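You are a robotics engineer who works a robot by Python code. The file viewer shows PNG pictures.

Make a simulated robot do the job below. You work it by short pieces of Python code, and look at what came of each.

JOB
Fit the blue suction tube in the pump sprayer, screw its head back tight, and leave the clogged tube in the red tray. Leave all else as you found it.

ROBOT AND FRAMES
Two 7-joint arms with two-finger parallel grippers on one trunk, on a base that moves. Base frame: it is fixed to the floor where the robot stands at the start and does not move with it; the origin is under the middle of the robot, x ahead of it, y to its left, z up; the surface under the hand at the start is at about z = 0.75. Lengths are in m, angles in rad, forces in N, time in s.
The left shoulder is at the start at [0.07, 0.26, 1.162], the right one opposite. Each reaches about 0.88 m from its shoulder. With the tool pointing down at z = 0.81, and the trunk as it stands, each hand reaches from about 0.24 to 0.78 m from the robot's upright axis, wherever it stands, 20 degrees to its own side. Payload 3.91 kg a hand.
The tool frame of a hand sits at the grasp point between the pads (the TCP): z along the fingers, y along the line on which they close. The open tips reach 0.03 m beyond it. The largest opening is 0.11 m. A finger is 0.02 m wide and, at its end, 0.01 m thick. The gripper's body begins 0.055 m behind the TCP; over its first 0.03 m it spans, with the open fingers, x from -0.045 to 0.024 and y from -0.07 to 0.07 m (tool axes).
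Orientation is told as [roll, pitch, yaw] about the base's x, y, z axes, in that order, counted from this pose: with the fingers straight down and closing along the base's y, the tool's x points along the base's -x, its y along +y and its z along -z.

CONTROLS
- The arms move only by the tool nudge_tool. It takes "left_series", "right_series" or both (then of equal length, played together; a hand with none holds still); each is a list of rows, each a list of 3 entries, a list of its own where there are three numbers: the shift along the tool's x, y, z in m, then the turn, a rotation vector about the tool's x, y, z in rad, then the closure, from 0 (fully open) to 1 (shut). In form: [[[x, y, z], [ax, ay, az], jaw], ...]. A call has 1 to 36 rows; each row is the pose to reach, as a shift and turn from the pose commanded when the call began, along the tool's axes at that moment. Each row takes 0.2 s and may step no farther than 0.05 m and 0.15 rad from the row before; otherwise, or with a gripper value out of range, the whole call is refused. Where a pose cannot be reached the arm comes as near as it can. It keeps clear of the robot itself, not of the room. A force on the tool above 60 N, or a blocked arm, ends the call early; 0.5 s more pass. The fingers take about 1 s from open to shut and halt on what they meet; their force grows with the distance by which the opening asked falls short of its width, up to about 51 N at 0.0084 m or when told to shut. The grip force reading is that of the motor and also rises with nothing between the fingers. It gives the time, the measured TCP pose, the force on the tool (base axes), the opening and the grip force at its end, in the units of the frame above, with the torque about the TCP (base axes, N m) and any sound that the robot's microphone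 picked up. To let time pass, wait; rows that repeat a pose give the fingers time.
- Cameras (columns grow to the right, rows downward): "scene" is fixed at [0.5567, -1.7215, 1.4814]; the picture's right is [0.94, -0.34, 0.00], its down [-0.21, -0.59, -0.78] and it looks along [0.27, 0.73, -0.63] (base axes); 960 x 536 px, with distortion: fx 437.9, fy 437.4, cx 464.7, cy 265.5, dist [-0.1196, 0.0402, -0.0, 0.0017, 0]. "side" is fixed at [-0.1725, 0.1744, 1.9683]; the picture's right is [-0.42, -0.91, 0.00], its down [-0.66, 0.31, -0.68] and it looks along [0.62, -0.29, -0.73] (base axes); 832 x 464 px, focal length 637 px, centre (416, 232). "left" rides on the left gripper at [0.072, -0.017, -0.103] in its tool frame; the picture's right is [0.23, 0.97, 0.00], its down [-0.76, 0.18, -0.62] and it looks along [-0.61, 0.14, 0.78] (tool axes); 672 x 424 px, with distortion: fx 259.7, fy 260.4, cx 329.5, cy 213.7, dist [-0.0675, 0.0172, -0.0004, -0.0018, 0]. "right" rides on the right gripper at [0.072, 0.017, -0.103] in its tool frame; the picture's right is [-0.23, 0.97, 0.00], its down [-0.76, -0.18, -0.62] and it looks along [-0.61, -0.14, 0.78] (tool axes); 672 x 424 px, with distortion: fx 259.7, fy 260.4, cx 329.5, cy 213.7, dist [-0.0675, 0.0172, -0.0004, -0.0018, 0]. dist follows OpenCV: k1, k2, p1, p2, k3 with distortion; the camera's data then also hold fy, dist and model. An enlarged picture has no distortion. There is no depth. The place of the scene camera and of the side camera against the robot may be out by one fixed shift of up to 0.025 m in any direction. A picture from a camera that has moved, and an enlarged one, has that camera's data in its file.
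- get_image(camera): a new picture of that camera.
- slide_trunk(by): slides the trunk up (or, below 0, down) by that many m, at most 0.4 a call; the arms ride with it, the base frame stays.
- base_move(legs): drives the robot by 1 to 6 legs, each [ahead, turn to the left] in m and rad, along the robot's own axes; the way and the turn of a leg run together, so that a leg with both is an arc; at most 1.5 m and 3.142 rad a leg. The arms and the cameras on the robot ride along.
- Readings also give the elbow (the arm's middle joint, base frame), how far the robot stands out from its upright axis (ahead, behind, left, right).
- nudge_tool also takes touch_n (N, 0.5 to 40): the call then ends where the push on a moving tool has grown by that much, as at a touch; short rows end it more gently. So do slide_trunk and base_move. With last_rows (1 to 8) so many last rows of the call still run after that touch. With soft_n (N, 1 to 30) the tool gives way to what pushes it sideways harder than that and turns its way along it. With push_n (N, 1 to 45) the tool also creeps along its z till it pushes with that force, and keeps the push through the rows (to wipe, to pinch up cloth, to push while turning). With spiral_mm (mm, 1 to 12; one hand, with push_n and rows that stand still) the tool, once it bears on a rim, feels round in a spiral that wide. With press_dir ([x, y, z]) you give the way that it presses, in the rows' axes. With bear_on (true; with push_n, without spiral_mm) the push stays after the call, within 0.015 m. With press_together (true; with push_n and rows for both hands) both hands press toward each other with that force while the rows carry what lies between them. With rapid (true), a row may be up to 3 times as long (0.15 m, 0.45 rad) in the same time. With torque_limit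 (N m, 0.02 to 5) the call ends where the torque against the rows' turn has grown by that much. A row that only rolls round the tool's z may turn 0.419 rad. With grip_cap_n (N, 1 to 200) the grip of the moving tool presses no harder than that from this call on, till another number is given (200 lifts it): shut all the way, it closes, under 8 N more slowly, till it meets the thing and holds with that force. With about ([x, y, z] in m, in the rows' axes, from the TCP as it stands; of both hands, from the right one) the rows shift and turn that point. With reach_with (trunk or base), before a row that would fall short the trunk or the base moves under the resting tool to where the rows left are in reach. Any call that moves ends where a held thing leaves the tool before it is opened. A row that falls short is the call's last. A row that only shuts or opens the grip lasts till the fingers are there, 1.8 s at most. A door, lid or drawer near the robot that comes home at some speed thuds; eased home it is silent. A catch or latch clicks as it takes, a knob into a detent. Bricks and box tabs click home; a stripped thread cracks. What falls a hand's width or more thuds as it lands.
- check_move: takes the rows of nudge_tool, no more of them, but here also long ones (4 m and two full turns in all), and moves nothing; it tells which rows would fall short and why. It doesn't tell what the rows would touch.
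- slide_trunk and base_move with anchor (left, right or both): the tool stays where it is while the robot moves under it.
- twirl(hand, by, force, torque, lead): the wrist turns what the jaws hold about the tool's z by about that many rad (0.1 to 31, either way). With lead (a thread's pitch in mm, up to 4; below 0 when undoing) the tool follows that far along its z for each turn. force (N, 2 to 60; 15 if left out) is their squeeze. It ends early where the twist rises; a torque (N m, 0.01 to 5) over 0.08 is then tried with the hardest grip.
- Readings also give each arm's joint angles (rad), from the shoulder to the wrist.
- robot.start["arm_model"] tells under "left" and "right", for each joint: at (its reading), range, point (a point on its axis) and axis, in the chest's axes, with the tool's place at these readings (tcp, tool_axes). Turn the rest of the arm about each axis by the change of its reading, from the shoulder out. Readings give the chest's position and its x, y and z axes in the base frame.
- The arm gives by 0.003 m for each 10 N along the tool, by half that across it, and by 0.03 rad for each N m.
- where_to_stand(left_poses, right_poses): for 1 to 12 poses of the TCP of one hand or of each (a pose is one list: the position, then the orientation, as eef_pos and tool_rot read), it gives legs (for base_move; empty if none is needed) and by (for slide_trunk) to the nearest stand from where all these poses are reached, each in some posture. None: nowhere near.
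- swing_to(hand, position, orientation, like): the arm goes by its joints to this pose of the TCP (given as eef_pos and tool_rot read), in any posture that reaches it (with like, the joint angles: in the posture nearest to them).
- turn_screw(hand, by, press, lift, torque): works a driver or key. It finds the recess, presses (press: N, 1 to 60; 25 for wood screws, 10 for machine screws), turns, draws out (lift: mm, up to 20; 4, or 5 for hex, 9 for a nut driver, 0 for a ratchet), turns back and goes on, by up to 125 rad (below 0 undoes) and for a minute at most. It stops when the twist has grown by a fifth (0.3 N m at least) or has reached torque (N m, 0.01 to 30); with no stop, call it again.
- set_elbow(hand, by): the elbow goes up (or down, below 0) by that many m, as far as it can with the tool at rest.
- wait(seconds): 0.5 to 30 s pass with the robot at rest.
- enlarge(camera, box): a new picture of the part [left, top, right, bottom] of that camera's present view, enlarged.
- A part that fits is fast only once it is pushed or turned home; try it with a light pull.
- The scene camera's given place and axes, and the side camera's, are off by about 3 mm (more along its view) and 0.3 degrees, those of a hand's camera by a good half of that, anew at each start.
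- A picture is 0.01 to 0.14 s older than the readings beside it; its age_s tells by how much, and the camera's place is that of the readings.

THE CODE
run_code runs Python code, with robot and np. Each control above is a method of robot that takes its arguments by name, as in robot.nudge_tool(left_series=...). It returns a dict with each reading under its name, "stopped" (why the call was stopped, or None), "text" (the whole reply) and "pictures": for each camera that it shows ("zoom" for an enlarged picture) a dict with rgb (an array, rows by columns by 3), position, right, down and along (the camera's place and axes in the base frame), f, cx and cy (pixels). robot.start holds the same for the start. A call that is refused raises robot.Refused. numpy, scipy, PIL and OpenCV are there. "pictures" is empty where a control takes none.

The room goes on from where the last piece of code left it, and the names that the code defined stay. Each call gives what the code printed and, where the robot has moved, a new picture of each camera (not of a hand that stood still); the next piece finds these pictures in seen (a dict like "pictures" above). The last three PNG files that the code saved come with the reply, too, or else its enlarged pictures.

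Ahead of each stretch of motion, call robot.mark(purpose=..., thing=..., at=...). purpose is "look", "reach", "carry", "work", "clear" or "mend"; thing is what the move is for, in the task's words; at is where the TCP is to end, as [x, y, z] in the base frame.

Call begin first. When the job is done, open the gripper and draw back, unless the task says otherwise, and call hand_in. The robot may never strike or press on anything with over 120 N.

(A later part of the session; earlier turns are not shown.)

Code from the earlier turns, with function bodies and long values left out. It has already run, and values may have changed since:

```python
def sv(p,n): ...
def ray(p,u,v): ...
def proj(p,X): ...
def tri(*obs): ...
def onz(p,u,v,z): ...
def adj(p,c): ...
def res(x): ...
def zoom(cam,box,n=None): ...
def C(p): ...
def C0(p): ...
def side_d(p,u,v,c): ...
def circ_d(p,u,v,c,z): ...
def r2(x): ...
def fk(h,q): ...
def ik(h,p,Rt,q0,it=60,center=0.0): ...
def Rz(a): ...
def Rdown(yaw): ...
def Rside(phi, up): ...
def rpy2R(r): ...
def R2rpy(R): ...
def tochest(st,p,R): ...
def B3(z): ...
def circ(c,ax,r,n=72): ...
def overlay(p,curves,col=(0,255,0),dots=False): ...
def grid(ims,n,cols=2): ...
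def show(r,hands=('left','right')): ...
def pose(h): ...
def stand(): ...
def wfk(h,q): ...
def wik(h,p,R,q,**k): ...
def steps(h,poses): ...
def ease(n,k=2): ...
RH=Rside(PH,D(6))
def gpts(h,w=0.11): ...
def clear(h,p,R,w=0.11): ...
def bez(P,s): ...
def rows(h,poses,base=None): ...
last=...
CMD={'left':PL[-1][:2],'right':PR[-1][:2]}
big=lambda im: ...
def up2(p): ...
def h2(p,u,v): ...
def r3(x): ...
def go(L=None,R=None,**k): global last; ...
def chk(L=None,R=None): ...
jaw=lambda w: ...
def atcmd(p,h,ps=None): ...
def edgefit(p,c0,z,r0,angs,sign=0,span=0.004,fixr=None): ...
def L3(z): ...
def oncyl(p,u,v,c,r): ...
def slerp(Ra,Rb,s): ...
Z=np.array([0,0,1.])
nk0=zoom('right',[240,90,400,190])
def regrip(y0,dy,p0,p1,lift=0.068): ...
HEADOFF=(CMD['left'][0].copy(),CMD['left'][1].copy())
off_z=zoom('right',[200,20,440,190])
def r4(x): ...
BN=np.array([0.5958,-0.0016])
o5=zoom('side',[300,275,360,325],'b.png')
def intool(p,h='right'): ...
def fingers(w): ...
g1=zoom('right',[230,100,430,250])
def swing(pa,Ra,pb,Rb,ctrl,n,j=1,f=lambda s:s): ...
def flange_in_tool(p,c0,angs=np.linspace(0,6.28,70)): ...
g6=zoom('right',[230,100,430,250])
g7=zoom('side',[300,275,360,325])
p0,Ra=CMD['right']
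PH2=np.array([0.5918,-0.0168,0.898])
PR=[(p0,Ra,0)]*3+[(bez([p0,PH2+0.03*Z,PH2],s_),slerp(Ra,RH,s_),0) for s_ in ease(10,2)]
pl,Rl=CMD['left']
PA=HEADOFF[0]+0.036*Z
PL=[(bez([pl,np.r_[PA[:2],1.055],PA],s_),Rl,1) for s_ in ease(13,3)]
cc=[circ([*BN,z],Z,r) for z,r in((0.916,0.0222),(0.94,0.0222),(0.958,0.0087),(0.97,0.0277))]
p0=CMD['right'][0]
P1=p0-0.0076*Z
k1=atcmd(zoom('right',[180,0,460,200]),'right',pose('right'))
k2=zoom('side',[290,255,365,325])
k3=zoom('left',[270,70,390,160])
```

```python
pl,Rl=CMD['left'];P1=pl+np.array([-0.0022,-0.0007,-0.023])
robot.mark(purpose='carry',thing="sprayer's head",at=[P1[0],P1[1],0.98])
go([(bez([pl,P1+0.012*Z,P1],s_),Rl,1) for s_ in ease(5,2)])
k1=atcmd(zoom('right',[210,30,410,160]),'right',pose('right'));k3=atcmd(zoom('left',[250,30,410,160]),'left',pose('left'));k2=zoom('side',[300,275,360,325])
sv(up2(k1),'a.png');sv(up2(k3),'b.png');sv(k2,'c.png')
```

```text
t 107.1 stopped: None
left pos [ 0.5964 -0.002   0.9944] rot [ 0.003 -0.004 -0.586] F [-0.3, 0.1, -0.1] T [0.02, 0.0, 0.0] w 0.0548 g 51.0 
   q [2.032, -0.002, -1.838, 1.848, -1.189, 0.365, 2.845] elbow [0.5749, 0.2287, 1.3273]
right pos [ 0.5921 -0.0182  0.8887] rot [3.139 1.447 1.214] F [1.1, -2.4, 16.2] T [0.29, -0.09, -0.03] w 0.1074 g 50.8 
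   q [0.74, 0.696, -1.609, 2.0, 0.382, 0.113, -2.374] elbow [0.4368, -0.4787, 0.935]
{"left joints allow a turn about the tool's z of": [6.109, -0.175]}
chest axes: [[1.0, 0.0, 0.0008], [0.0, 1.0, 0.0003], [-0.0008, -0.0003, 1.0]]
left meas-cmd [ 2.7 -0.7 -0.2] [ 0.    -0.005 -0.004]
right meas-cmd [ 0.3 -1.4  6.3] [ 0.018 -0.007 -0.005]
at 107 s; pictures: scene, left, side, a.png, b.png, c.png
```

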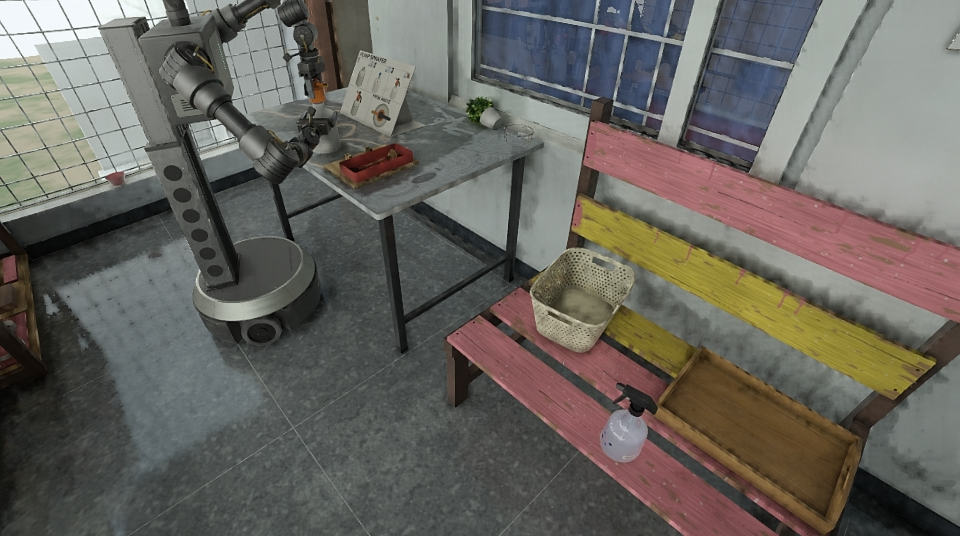

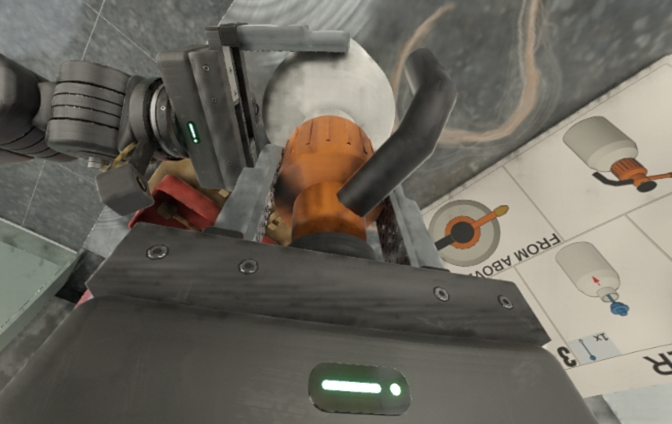

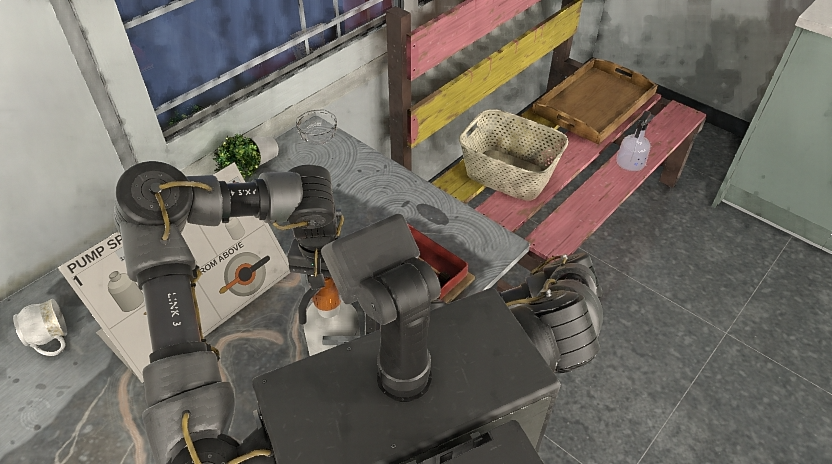

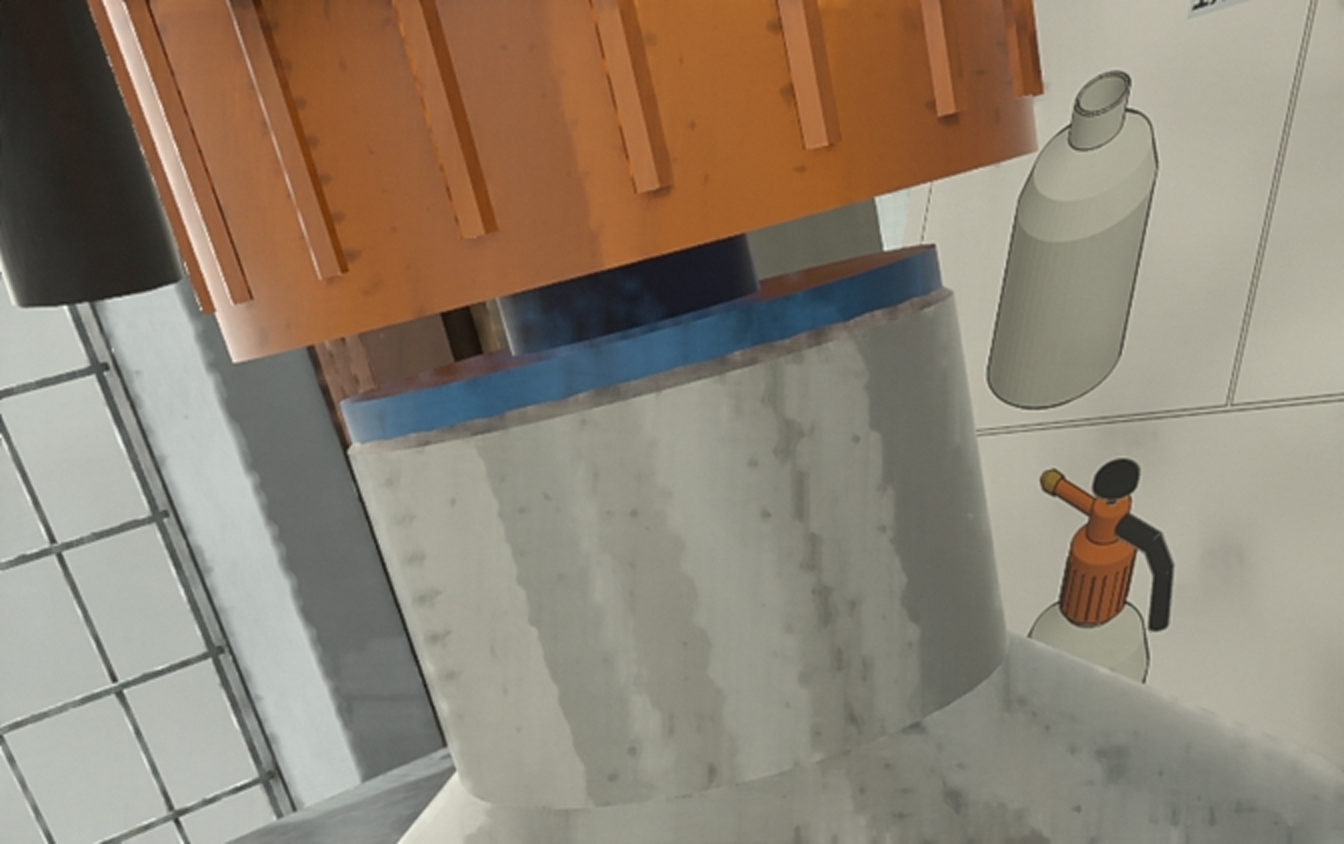

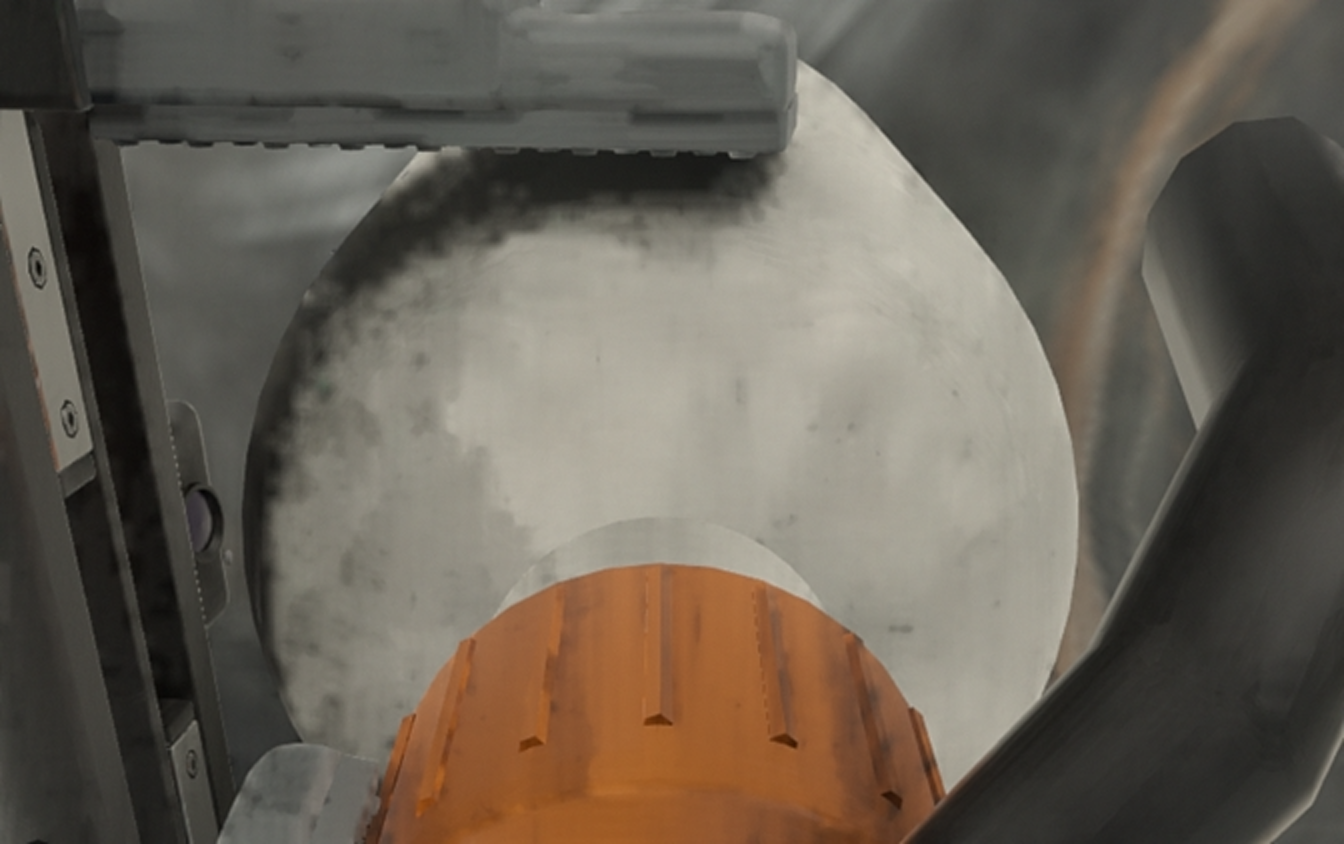

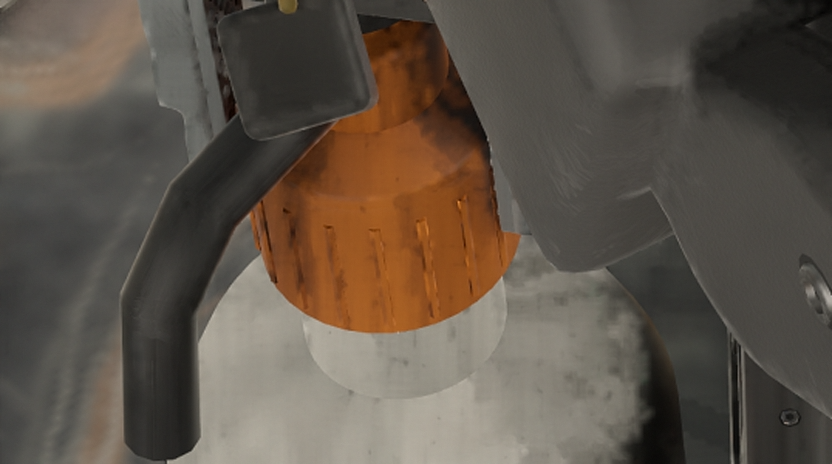

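```python
def lat(p,u,v):
    o,d=ray(*h2(p,u,v));n=np.array([d[1],-d[0]])/np.hypot(d[0],d[1]);return n@(o[:2]-BN)
cl,cr,nl,nr=lat(k1,233,359),lat(k1,1037,150),lat(k1,349,455),lat(k1,954,297);print(cl,cr,nl,nr);off=(cl+cr-nl-nr)/2;print(off)
pl,Rl=CMD['left'];P1=pl-off*RH[:,1]
robot.mark(purpose='work',thing="sprayer's head",at=(P1-0.015*Z).tolist())
go([(P1-dz*Z,Rl,1) for dz in(0.001,0.003,0.006,0.009,0.012,0.014,0.016,0.018,0.02)],touch_n=6)
k1=zoom('right',[200,20,440,190]);grid([off_z['rgb'],k1['rgb']],'a.png')
```

```text
-0.02477956935312706 0.031687719445978015 -0.01951581477657692 0.024895035993587115
0.0007644644379203799
t 109.6 stopped: stopped in row 9 (left hand): the force on the tool changed by as much as was asked; the commanded pose now lies on the row's line, as far along as the tool got
left pos [ 0.5958 -0.0011  0.9791] rot [ 0.002 -0.007 -0.586] F [-0.4, 0.2, -1.0] T [-0.12, -0.02, -0.01] w 0.0548 g 51.0 
   q [2.0, -0.005, -1.847, 1.857, -1.183, 0.328, 2.852] elbow [0.5764, 0.229, 1.3166]
right pos [ 0.5925 -0.0183  0.8888] rot [-3.135  1.447  1.22 ] F [0.0, -0.2, 0.1] T [0.03, 0.0, 0.02] w 0.1074 g 50.5 
   q [0.738, 0.698, -1.607, 2.0, 0.38, 0.115, -2.374] elbow [0.4368, -0.4787, 0.935]
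{"left joints allow a turn about the tool's z of": [5.934, -0.175], 'stopped in row 9 (left hand)': "the force on the tool changed by as much as was asked; the commanded pose now lies on the row's line, as far along as the tool got"}
stopped in row 9 (left hand): the force on the tool changed by as much as was asked; the commanded pose now lies on the row's line, as far along as the tool got
left meas-cmd [0. 0. 0.] [0. 0. 0.]
right meas-cmd [ 0.7 -1.5  6.4] [ 0.018 -0.006 -0.008]
at 110 s; pictures: scene, left, side, a.png
```

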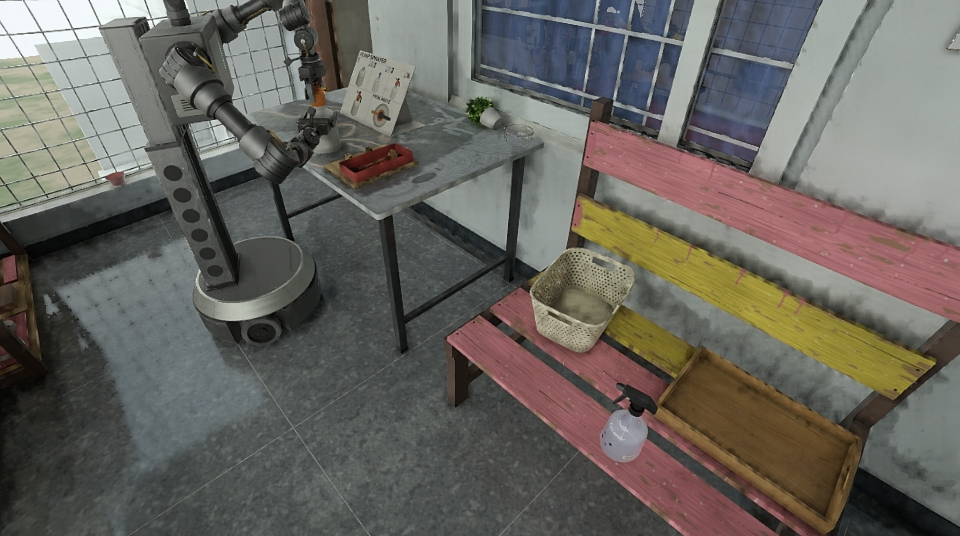

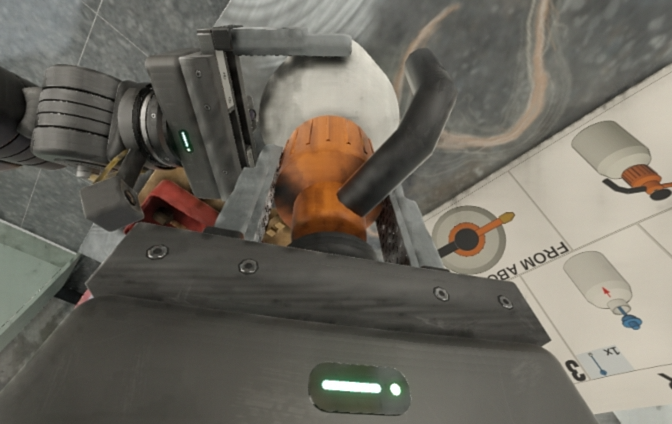

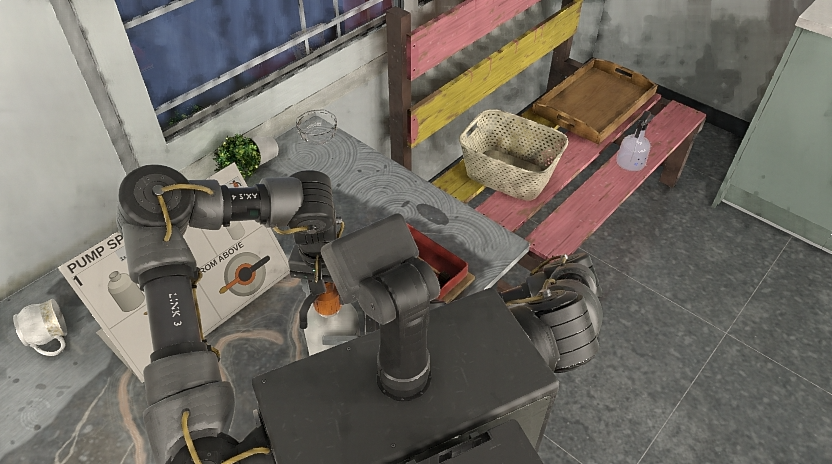

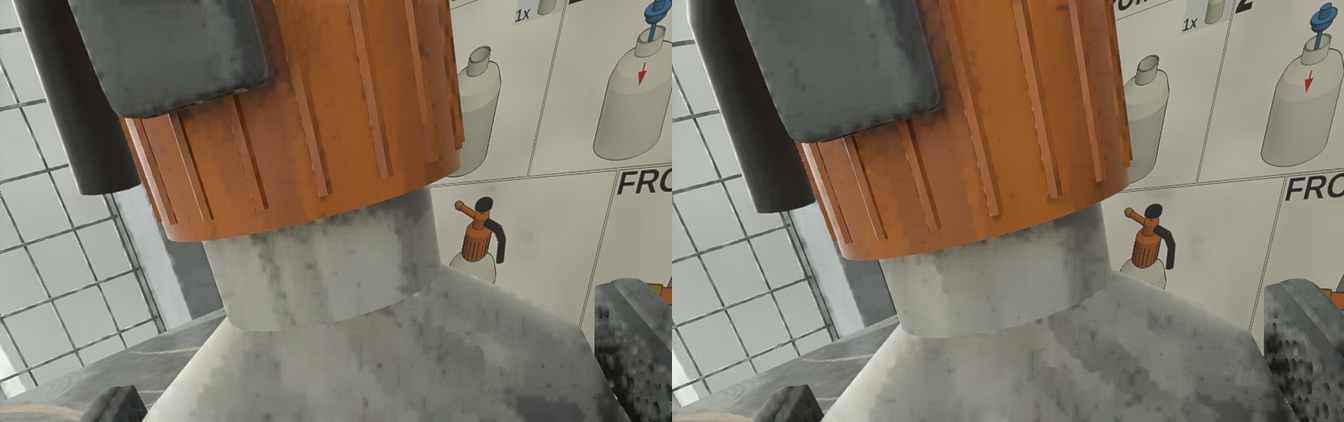

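```python
CMD['right']=pose('right');ps,Rl=CMD['left'];YS=R2rpy(Rl)[2];a0=0;nk=[]
CMD['left']=(ps,Rdown(YS))
robot.mark(purpose='work',thing="sprayer's head",at=(ps-0.004*Z).tolist())
for a1 in (2.2,5.8):
    PL=[(ps-Z*(0.004*a/6.283+0.0016*min(1,a/0.15)),Rdown(YS-a),1) for a in a0+(a1-a0)*ease(int((a1-a0)/0.26)+3,3 if a0==0 else 2)]
    go(PL,torque_limit=0.8);a0=a1;nk.append(zoom('right',[200,20,440,190])['rgb'])
    if last['stopped'] or last['left_wrist_force'][2]>8:break
print(a0);grid([k1['rgb']]+nk,'a.png')
```

```text
t 112.1 stopped: None
left pos [ 0.5976 -0.0023  0.9785] rot [ 0.002 -0.004 -2.781] F [1.0, -0.3, 8.3] T [-0.13, 0.45, 0.2] w 0.0548 g 51.3 
   q [2.131, -0.051, -2.04, 1.869, -0.934, 0.4, 0.705] elbow [0.5544, 0.2146, 1.3562]
right pos [ 0.5923 -0.0184  0.8889] rot [3.122 1.448 1.189] F [-0.2, -0.6, 1.9] T [-0.07, -0.06, -0.11] w 0.1077 g 50.8 
   q [0.737, 0.696, -1.607, 2.002, 0.382, 0.112, -2.379] elbow [0.4388, -0.4789, 0.9395]
{"left joints allow a turn about the tool's z of": [3.84, -2.269]}
chest axes: [[1.0, -0.0001, 0.0004], [0.0001, 1.0, 0.0003], [-0.0004, -0.0003, 1.0]]
left meas-cmd [ 1.8 -1.2  2.4] [-0.003  0.003  0.005]
right meas-cmd [-0.2 -0.1  0.1] [-0.002 -0.003 -0.005]
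2.2
at 112 s; pictures: scene, left, side, a.png
```

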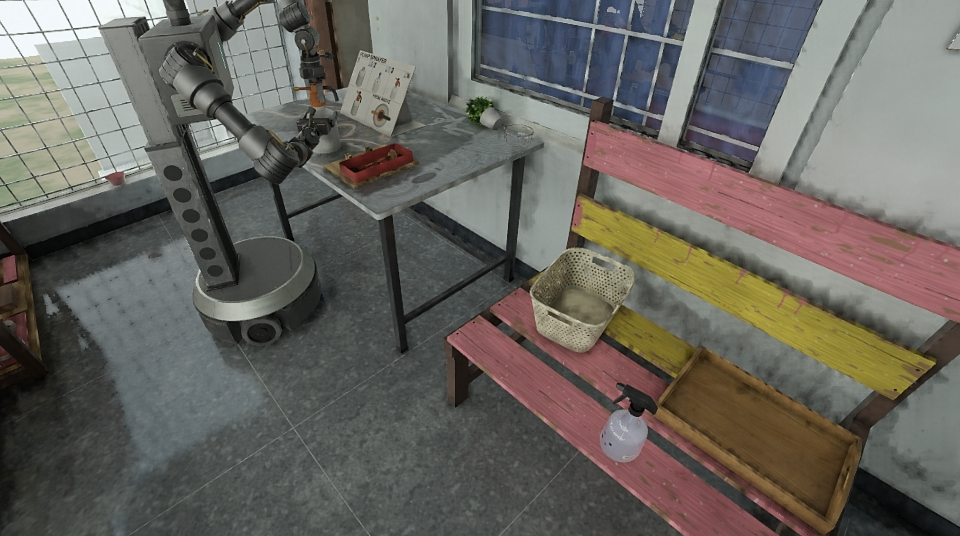

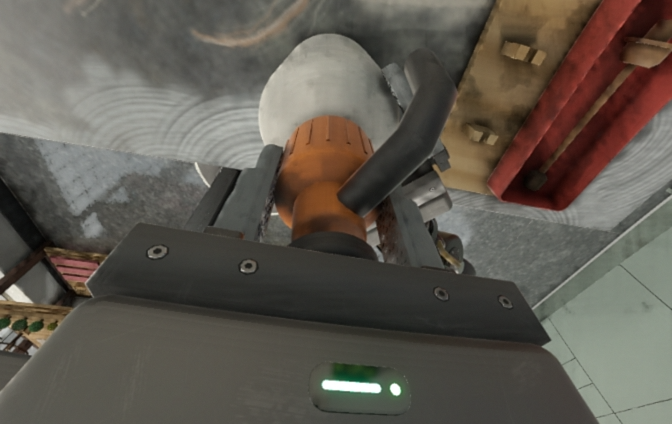

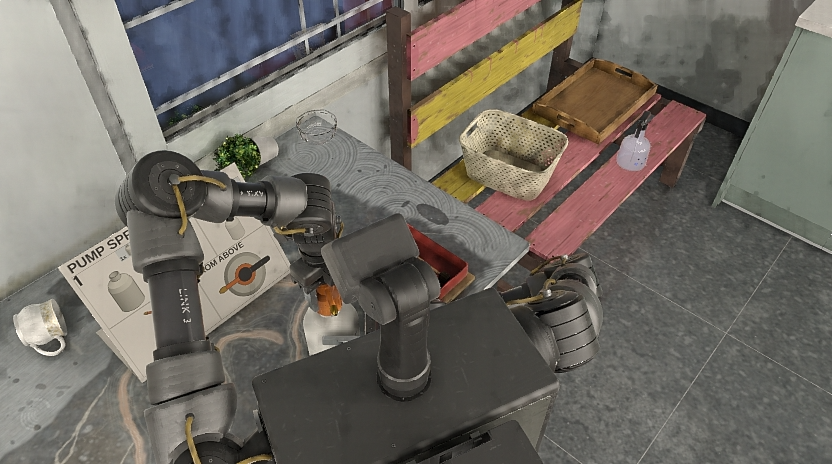

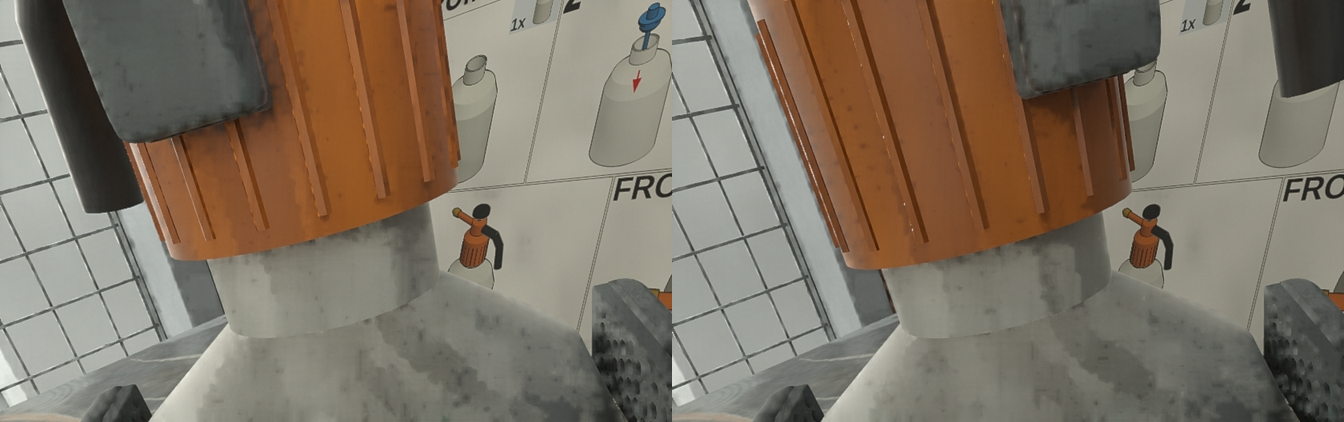

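```python
p0=CMD['left'][0];nk=[]
PL=[(p0+(np.array([0.0004,0,0.0018])-Z*0.004*3.6/6.283)*s_,Rdown(YS-2.2-3.6*s_),1) for s_ in ease(14,2)]
go(PL,torque_limit=0.8);nk.append(zoom('right',[200,20,440,190])['rgb'])
assert not last['stopped'] and abs(last['left_torque'][2])<0.35
p0=CMD['left'][0];PL=regrip(YS-5.8,5.8,p0,p0+0.0005*Z)
robot.mark(purpose='reach',thing="sprayer's head",at=PL[-1][0].tolist())
assert chk(PL)
go(PL)
assert not last['stopped'] and 0.05<last['left_width']<0.06 and np.linalg.norm(last['left_wrist_force'])<8
p0=CMD['left'][0]
PL=[(p0-Z*(0.004*5.8/6.283)*s_,Rdown(YS-5.8*s_),1) for s_ in ease(21,2)]
robot.mark(purpose='work',thing="sprayer's head",at=PL[-1][0].tolist())
go(PL,torque_limit=0.8);nk.append(zoom('right',[200,20,440,190])['rgb']);grid(nk,'a.png')
```

```text
t 115.2 stopped: None
left pos [ 0.5958 -0.0023  0.9757] rot [ 0.    -0.007 -0.101] F [-3.8, 1.1, 2.3] T [0.05, -0.05, 0.18] w 0.0548 g 50.7 
   q [2.278, -0.147, -2.257, 1.899, -0.627, 0.438, -2.801] elbow [0.5275, 0.1808, 1.3931]
right pos [ 0.5923 -0.0166  0.8904] rot [-3.124  1.445  1.225] F [1.7, -1.5, 2.7] T [0.06, 0.07, -0.21] w 0.1076 g 49.4 
   q [0.733, 0.695, -1.606, 1.998, 0.386, 0.113, -2.375] elbow [0.4366, -0.4788, 0.9331]
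{"left joints allow a turn about the tool's z of": [0.175, -5.934]}
chest axes: [[1.0, 0.0, 0.0005], [0.0, 1.0, 0.0002], [-0.0005, -0.0002, 1.0]]
left meas-cmd [-0.4 -1.2  0.1] [-0.001 -0.007  0.002]
right meas-cmd [-0.2  1.7  1.6] [ 0.002  0.001 -0.006]
every row is in reach
t 121.8 stopped: None
left pos [ 0.597  -0.001   0.9757] rot [ 0.006 -0.003 -0.582] F [-1.0, -2.0, -0.1] T [-0.02, 0.04, 0.0] w 0.055 g 50.9 
   q [1.995, -0.01, -1.862, 1.848, -1.175, 0.326, 2.85] elbow [0.5777, 0.2252, 1.3132]
right pos [ 0.592  -0.0172  0.889 ] rot [-3.132  1.446  1.224] F [1.4, 1.4, 4.1] T [0.04, 0.01, 0.01] w 0.1076 g 50.0 
   q [0.737, 0.695, -1.607, 1.997, 0.38, 0.117, -2.374] elbow [0.439, -0.4786, 0.9373]
{'left_mean force': [-0.32, -1.06, 0.02], 'right_mean force': [0.43, 0.65, 3.85], "left joints allow a turn about the tool's z of": [5.934, -0.175]}
chest axes: [[1.0, -0.0001, 0.0002], [0.0001, 1.0, 0.0003], [-0.0002, -0.0003, 1.0]]
left meas-cmd [ 0.8  0.1 -0.4] [ 0.003 -0.006  0.004]
right meas-cmd [-0.5  1.1  0.2] [0.001 0.    0.001]
t 126.5 stopped: None
left pos [ 0.5971 -0.0016  0.9713] rot [ 0.005 -0.006 -0.099] F [1.1, 1.2, 1.4] T [0.07, 0.25, 0.09] w 0.055 g 50.9 
   q [2.253, -0.14, -2.238, 1.892, -0.665, 0.429, -2.813] elbow [0.531, 0.1816, 1.3847]
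right pos [ 0.5918 -0.0177  0.8892] rot [3.125 1.444 1.194] F [-0.4, -0.3, 4.3] T [0.07, -0.11, -0.12] w 0.1072 g 48.6 
   q [0.733, 0.695, -1.607, 2.0, 0.386, 0.115, -2.381] elbow [0.4365, -0.4798, 0.9341]
{"left joints allow a turn about the tool's z of": [0.175, -5.934]}
chest axes: [[1.0, 0.0, 0.0002], [0.0, 1.0, 0.0001], [-0.0002, -0.0001, 1.0]]
left meas-cmd [ 0.9 -0.5 -1.1] [ 0.004 -0.006  0.004]
right meas-cmd [-0.7  0.6  0.4] [ 0.002 -0.004 -0.003]
at 127 s; pictures: scene, left, side, a.png
```

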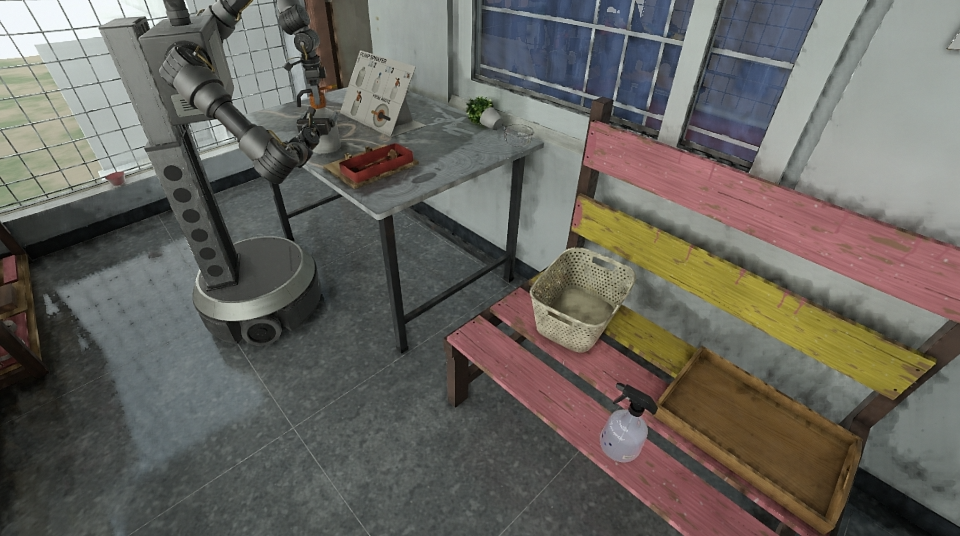

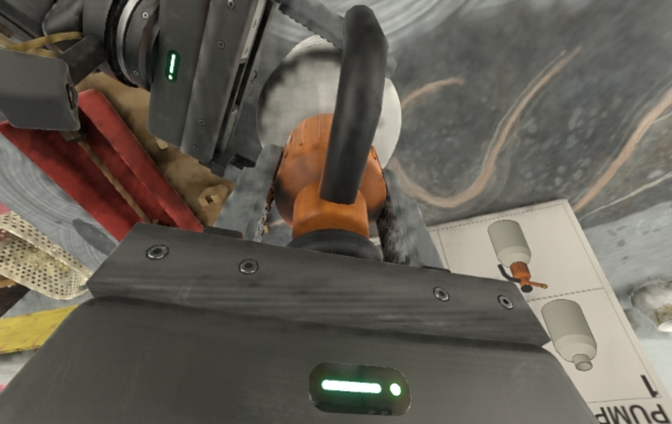

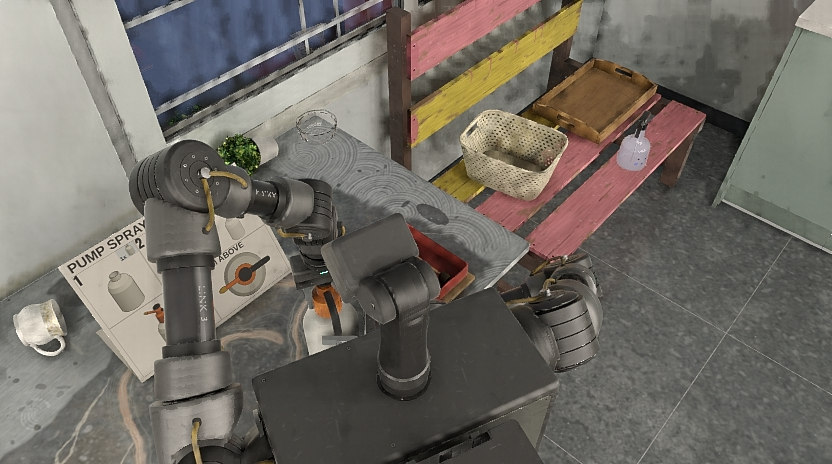

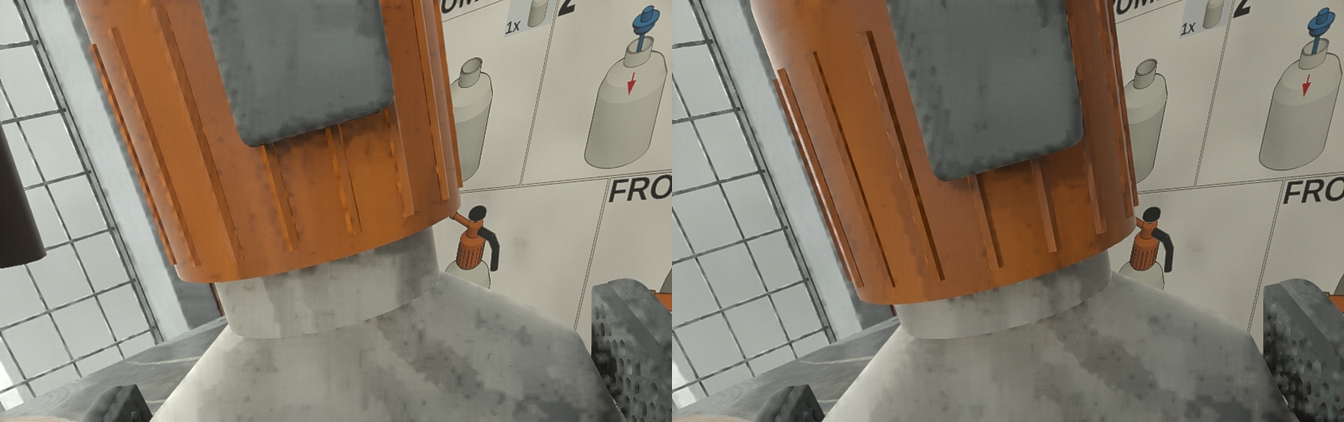

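```python
p0=CMD['left'][0];PL=regrip(YS-5.8,5.8,p0,p0+0.0005*Z)
robot.mark(purpose='reach',thing="sprayer's head",at=PL[-1][0].tolist())
go(PL)
assert not last['stopped'] and 0.05<last['left_width']<0.06 and np.linalg.norm(last['left_wrist_force'])<8
pz=CMD['left'][0].copy();pr,Rr=CMD['right'];A3=3.8
PL=[(pz-Z*(0.004*A3/6.283)*s_,Rdown(YS-A3*s_),1) for s_ in ease(18,4)]
PR=[(pr-0.0075*Z*min(1,(i+1)/5),Rr,1) for i in range(18)]
robot.mark(purpose='work',thing="sprayer's head",at=PL[-1][0].tolist())
go(PL,PR,torque_limit=2.0);f1=zoom('right',[240,90,400,190]);grid([nk0['rgb'],f1['rgb']],'a.png')
```

```text
t 133.0 stopped: None
left pos [ 0.5953 -0.0026  0.9732] rot [ 0.007 -0.002 -0.587] F [1.9, 2.8, 0.2] T [-0.01, 0.01, 0.02] w 0.0549 g 50.8 
   q [1.981, -0.012, -1.847, 1.852, -1.196, 0.314, 2.847] elbow [0.579, 0.2273, 1.3086]
right pos [ 0.5911 -0.0172  0.8898] rot [-3.132  1.445  1.227] F [-1.0, -1.9, 4.8] T [0.12, 0.02, 0.01] w 0.1072 g 48.9 
   q [0.737, 0.696, -1.607, 2.0, 0.38, 0.119, -2.374] elbow [0.435, -0.4802, 0.9323]
{'left_mean force': [0.33, 1.29, -0.01], 'right_mean force': [-0.49, -1.0, 4.6], "left joints allow a turn about the tool's z of": [5.934, -0.175]}
chest axes: [[1.0, 0.0, 0.0002], [0.0, 1.0, 0.0], [-0.0002, 0.0, 1.0]]
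left meas-cmd [-0.9 -1.5  0.3] [ 0.005 -0.006 -0.001]
right meas-cmd [-1.4  1.1  1. ] [ 0.002 -0.     0.004]
t 136.9 stopped: None
left pos [ 0.5968 -0.0041  0.9703] rot [ 0.005 -0.001  1.921] F [3.9, -2.0, 0.1] T [-0.11, 0.34, 0.77] w 0.0549 g 50.5 
   q [2.224, -0.122, -2.21, 1.885, -0.705, 0.426, -0.813] elbow [0.5349, 0.1927, 1.3765]
right pos [ 0.591  -0.017   0.8894] rot [3.133 1.426 1.194] F [-5.6, -0.6, 18.0] T [0.18, -0.08, -0.48] w 0.1076 g 49.0 
   q [0.719, 0.688, -1.604, 1.988, 0.401, 0.129, -2.388] elbow [0.4347, -0.4776, 0.9305]
{"left joints allow a turn about the tool's z of": [2.269, -4.014], "right joints allow a turn about the tool's z of": [5.585, -0.698]}
chest axes: [[1.0, -0.0001, 0.0013], [0.0, 1.0, 0.0006], [-0.0013, -0.0006, 1.0]]
left meas-cmd [ 0.6 -3.  -0.2] [-0.001  0.005  0.024]
right meas-cmd [-1.5  1.3  8.1] [ 0.019 -0.009 -0.011]
at 137 s; pictures: scene, left, side, a.png
```

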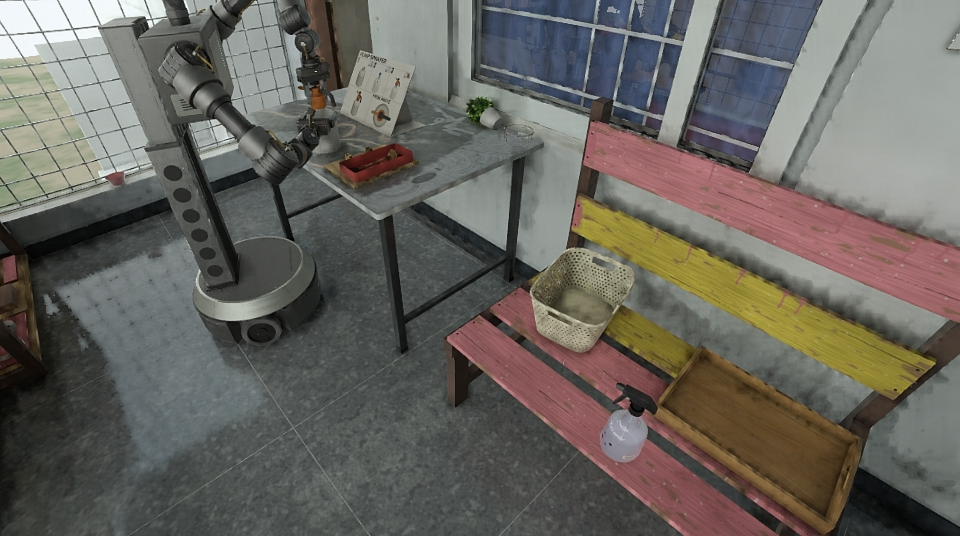

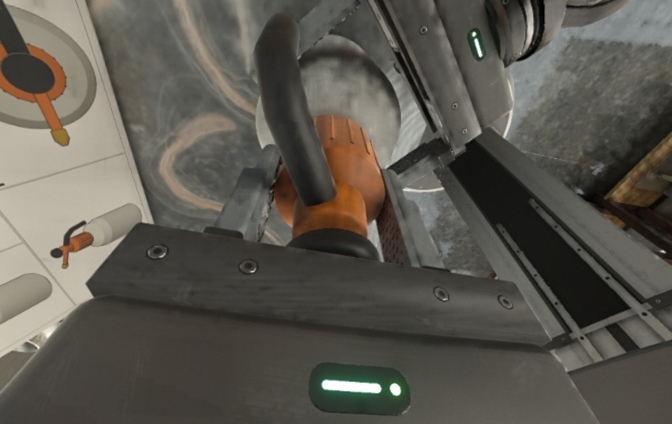

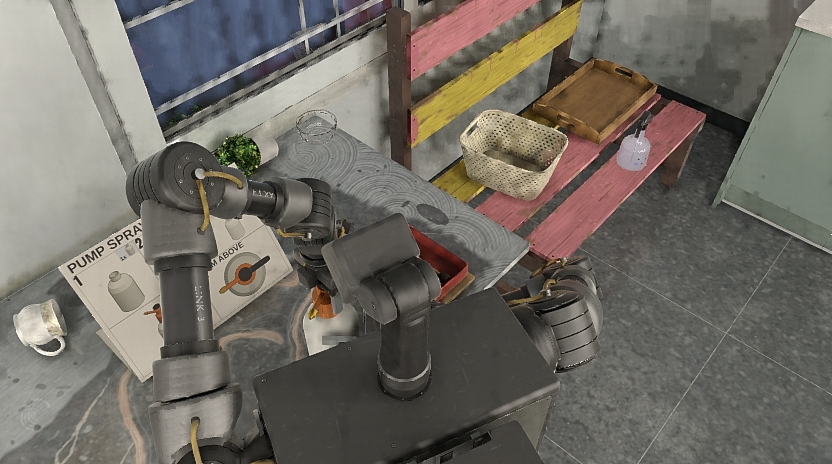

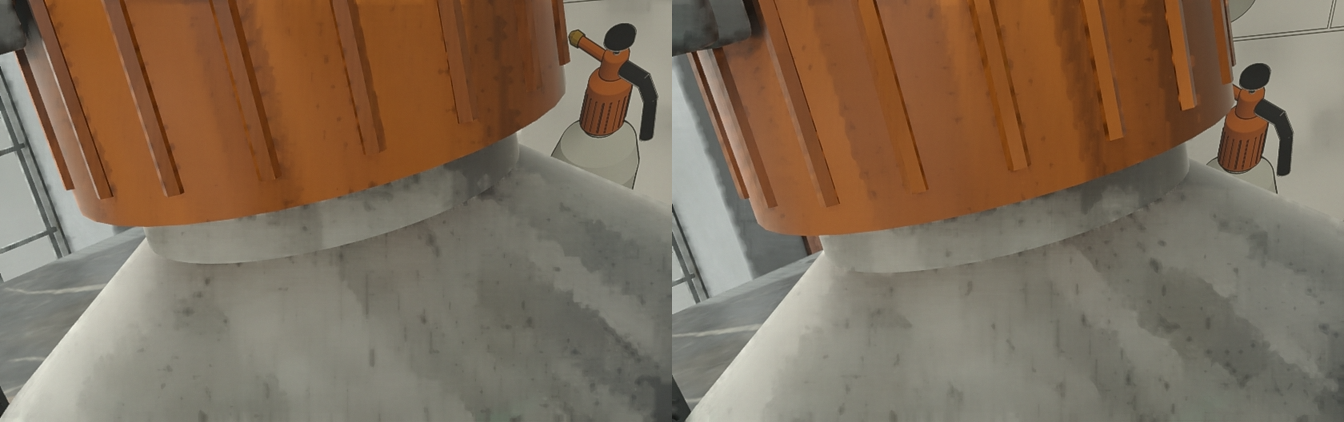

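```python
p0=CMD['left'][0]+np.array([0.0006,-0.0004,0]);a=A3
robot.mark(purpose='work',thing="sprayer's head",at=p0.tolist())
go([(p0,Rdown(YS-A3-d_),1) for d_ in(0.05,0.11,0.17,0.23,0.29,0.34,0.38)],torque_limit=2.0);a=A3+0.38
f2=zoom('right',[240,90,400,190]);f3=zoom('side',[280,262,380,382]);grid([f1['rgb'],f2['rgb'],f3['rgb']],'a.png')
```

```text
t 139.3 stopped: None
left pos [ 0.5981 -0.0021  0.9707] rot [ 0.004 -0.002  1.578] F [2.6, 0.4, 1.8] T [0.06, 0.3, 1.89] w 0.0549 g 50.7 
   q [2.218, -0.12, -2.206, 1.876, -0.716, 0.431, -1.164] elbow [0.5377, 0.1868, 1.3777]
right pos [ 0.5907 -0.0185  0.8909] rot [-3.131  1.424  1.177] F [-3.7, -2.3, 21.6] T [0.43, -0.01, -1.59] w 0.1049 g 49.2 
   q [0.702, 0.686, -1.597, 2.002, 0.428, 0.099, -2.405] elbow [0.4299, -0.4755, 0.9256]
{"left joints allow a turn about the tool's z of": [1.92, -4.363]}
chest axes: [[1.0, 0.0, 0.0018], [0.0, 1.0, 0.0003], [-0.0018, -0.0003, 1.0]]
left meas-cmd [ 1.3 -0.6  0.2] [0.002 0.004 0.061]
right meas-cmd [-1.8 -0.2  9.6] [ 0.022 -0.008 -0.047]
at 139 s; pictures: scene, left, side, a.png
```

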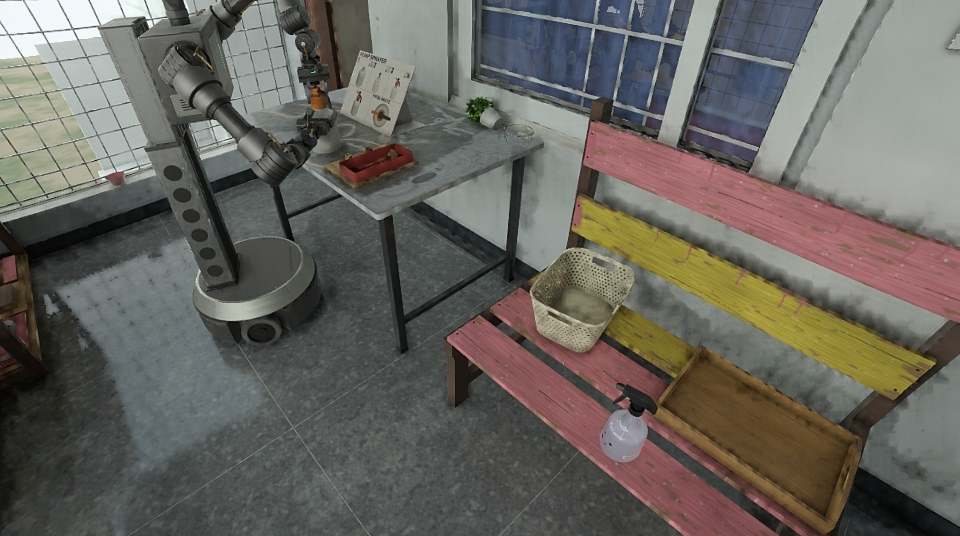

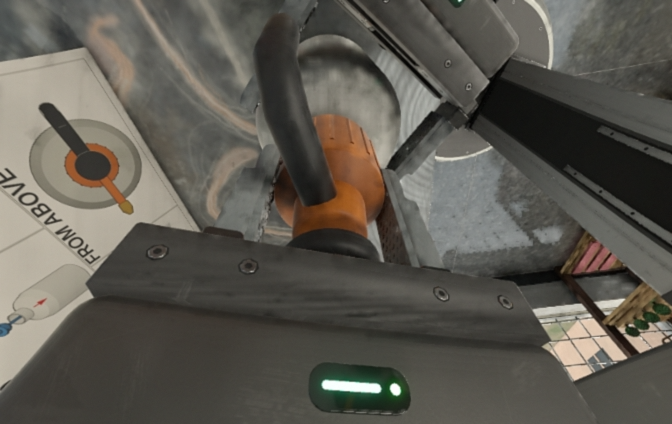

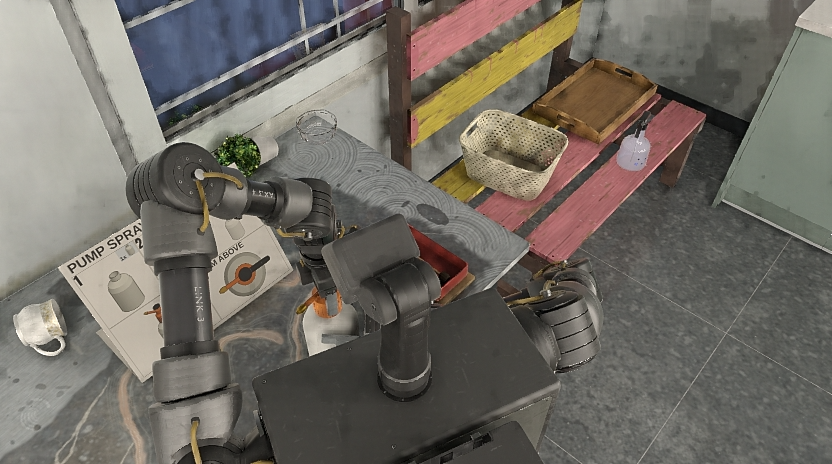

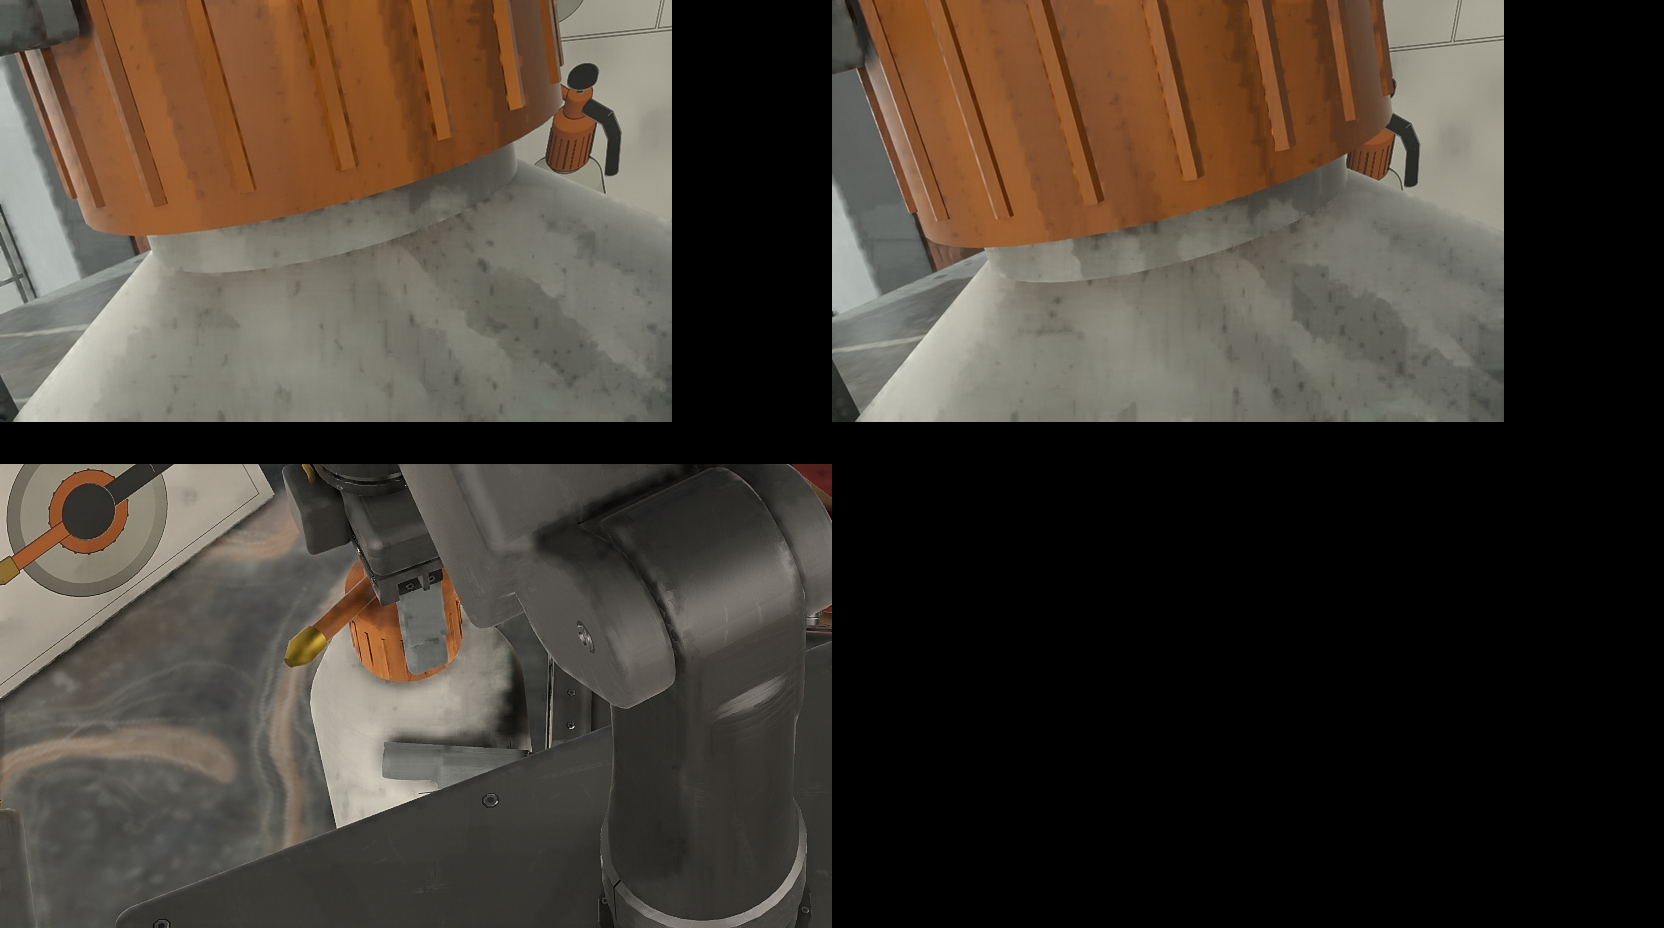

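```python
pr,Rr=CMD['right']
ds=(0,0,0.02,0.05,0.08,0.11,0.135,0.155)
go([(p0,Rdown(YS-a-d_),1) for d_ in ds],[(pr-0.006*Z*min(1,(i+1)/2),Rr,1) for i in range(len(ds))]);a+=ds[-1]
f4=zoom('right',[240,90,400,190]);f5=zoom('side',[280,262,380,382]);grid([f2['rgb'],f4['rgb'],f3['rgb'],f5['rgb']],'a.png')
```

```text
t 141.4 stopped: None
left pos [ 0.5984 -0.0011  0.9704] rot [-0.003 -0.007  1.428] F [4.4, 2.4, 0.2] T [-0.07, 0.05, 2.13] w 0.0549 g 50.0 
   q [2.229, -0.127, -2.22, 1.883, -0.702, 0.424, -1.306] elbow [0.5356, 0.1889, 1.3794]
right pos [ 0.5905 -0.0187  0.8908] rot [-3.135  1.42   1.168] F [-4.1, -4.7, 34.7] T [0.3, 0.08, -1.74] w 0.1049 g 49.4 
   q [0.695, 0.684, -1.595, 2.0, 0.435, 0.101, -2.41] elbow [0.4288, -0.4768, 0.9263]
{"left joints allow a turn about the tool's z of": [1.745, -4.538], "right joints allow a turn about the tool's z of": [5.585, -0.698]}
chest axes: [[1.0, 0.0001, 0.0023], [-0.0001, 1.0, 0.0002], [-0.0023, -0.0002, 1.0]]
left meas-cmd [ 1.6  0.4 -0.1] [ 0.006 -0.004  0.066]
right meas-cmd [-2.  -0.4 15.5] [ 0.025 -0.01  -0.052]
at 141 s; pictures: scene, left, side, a.png
```

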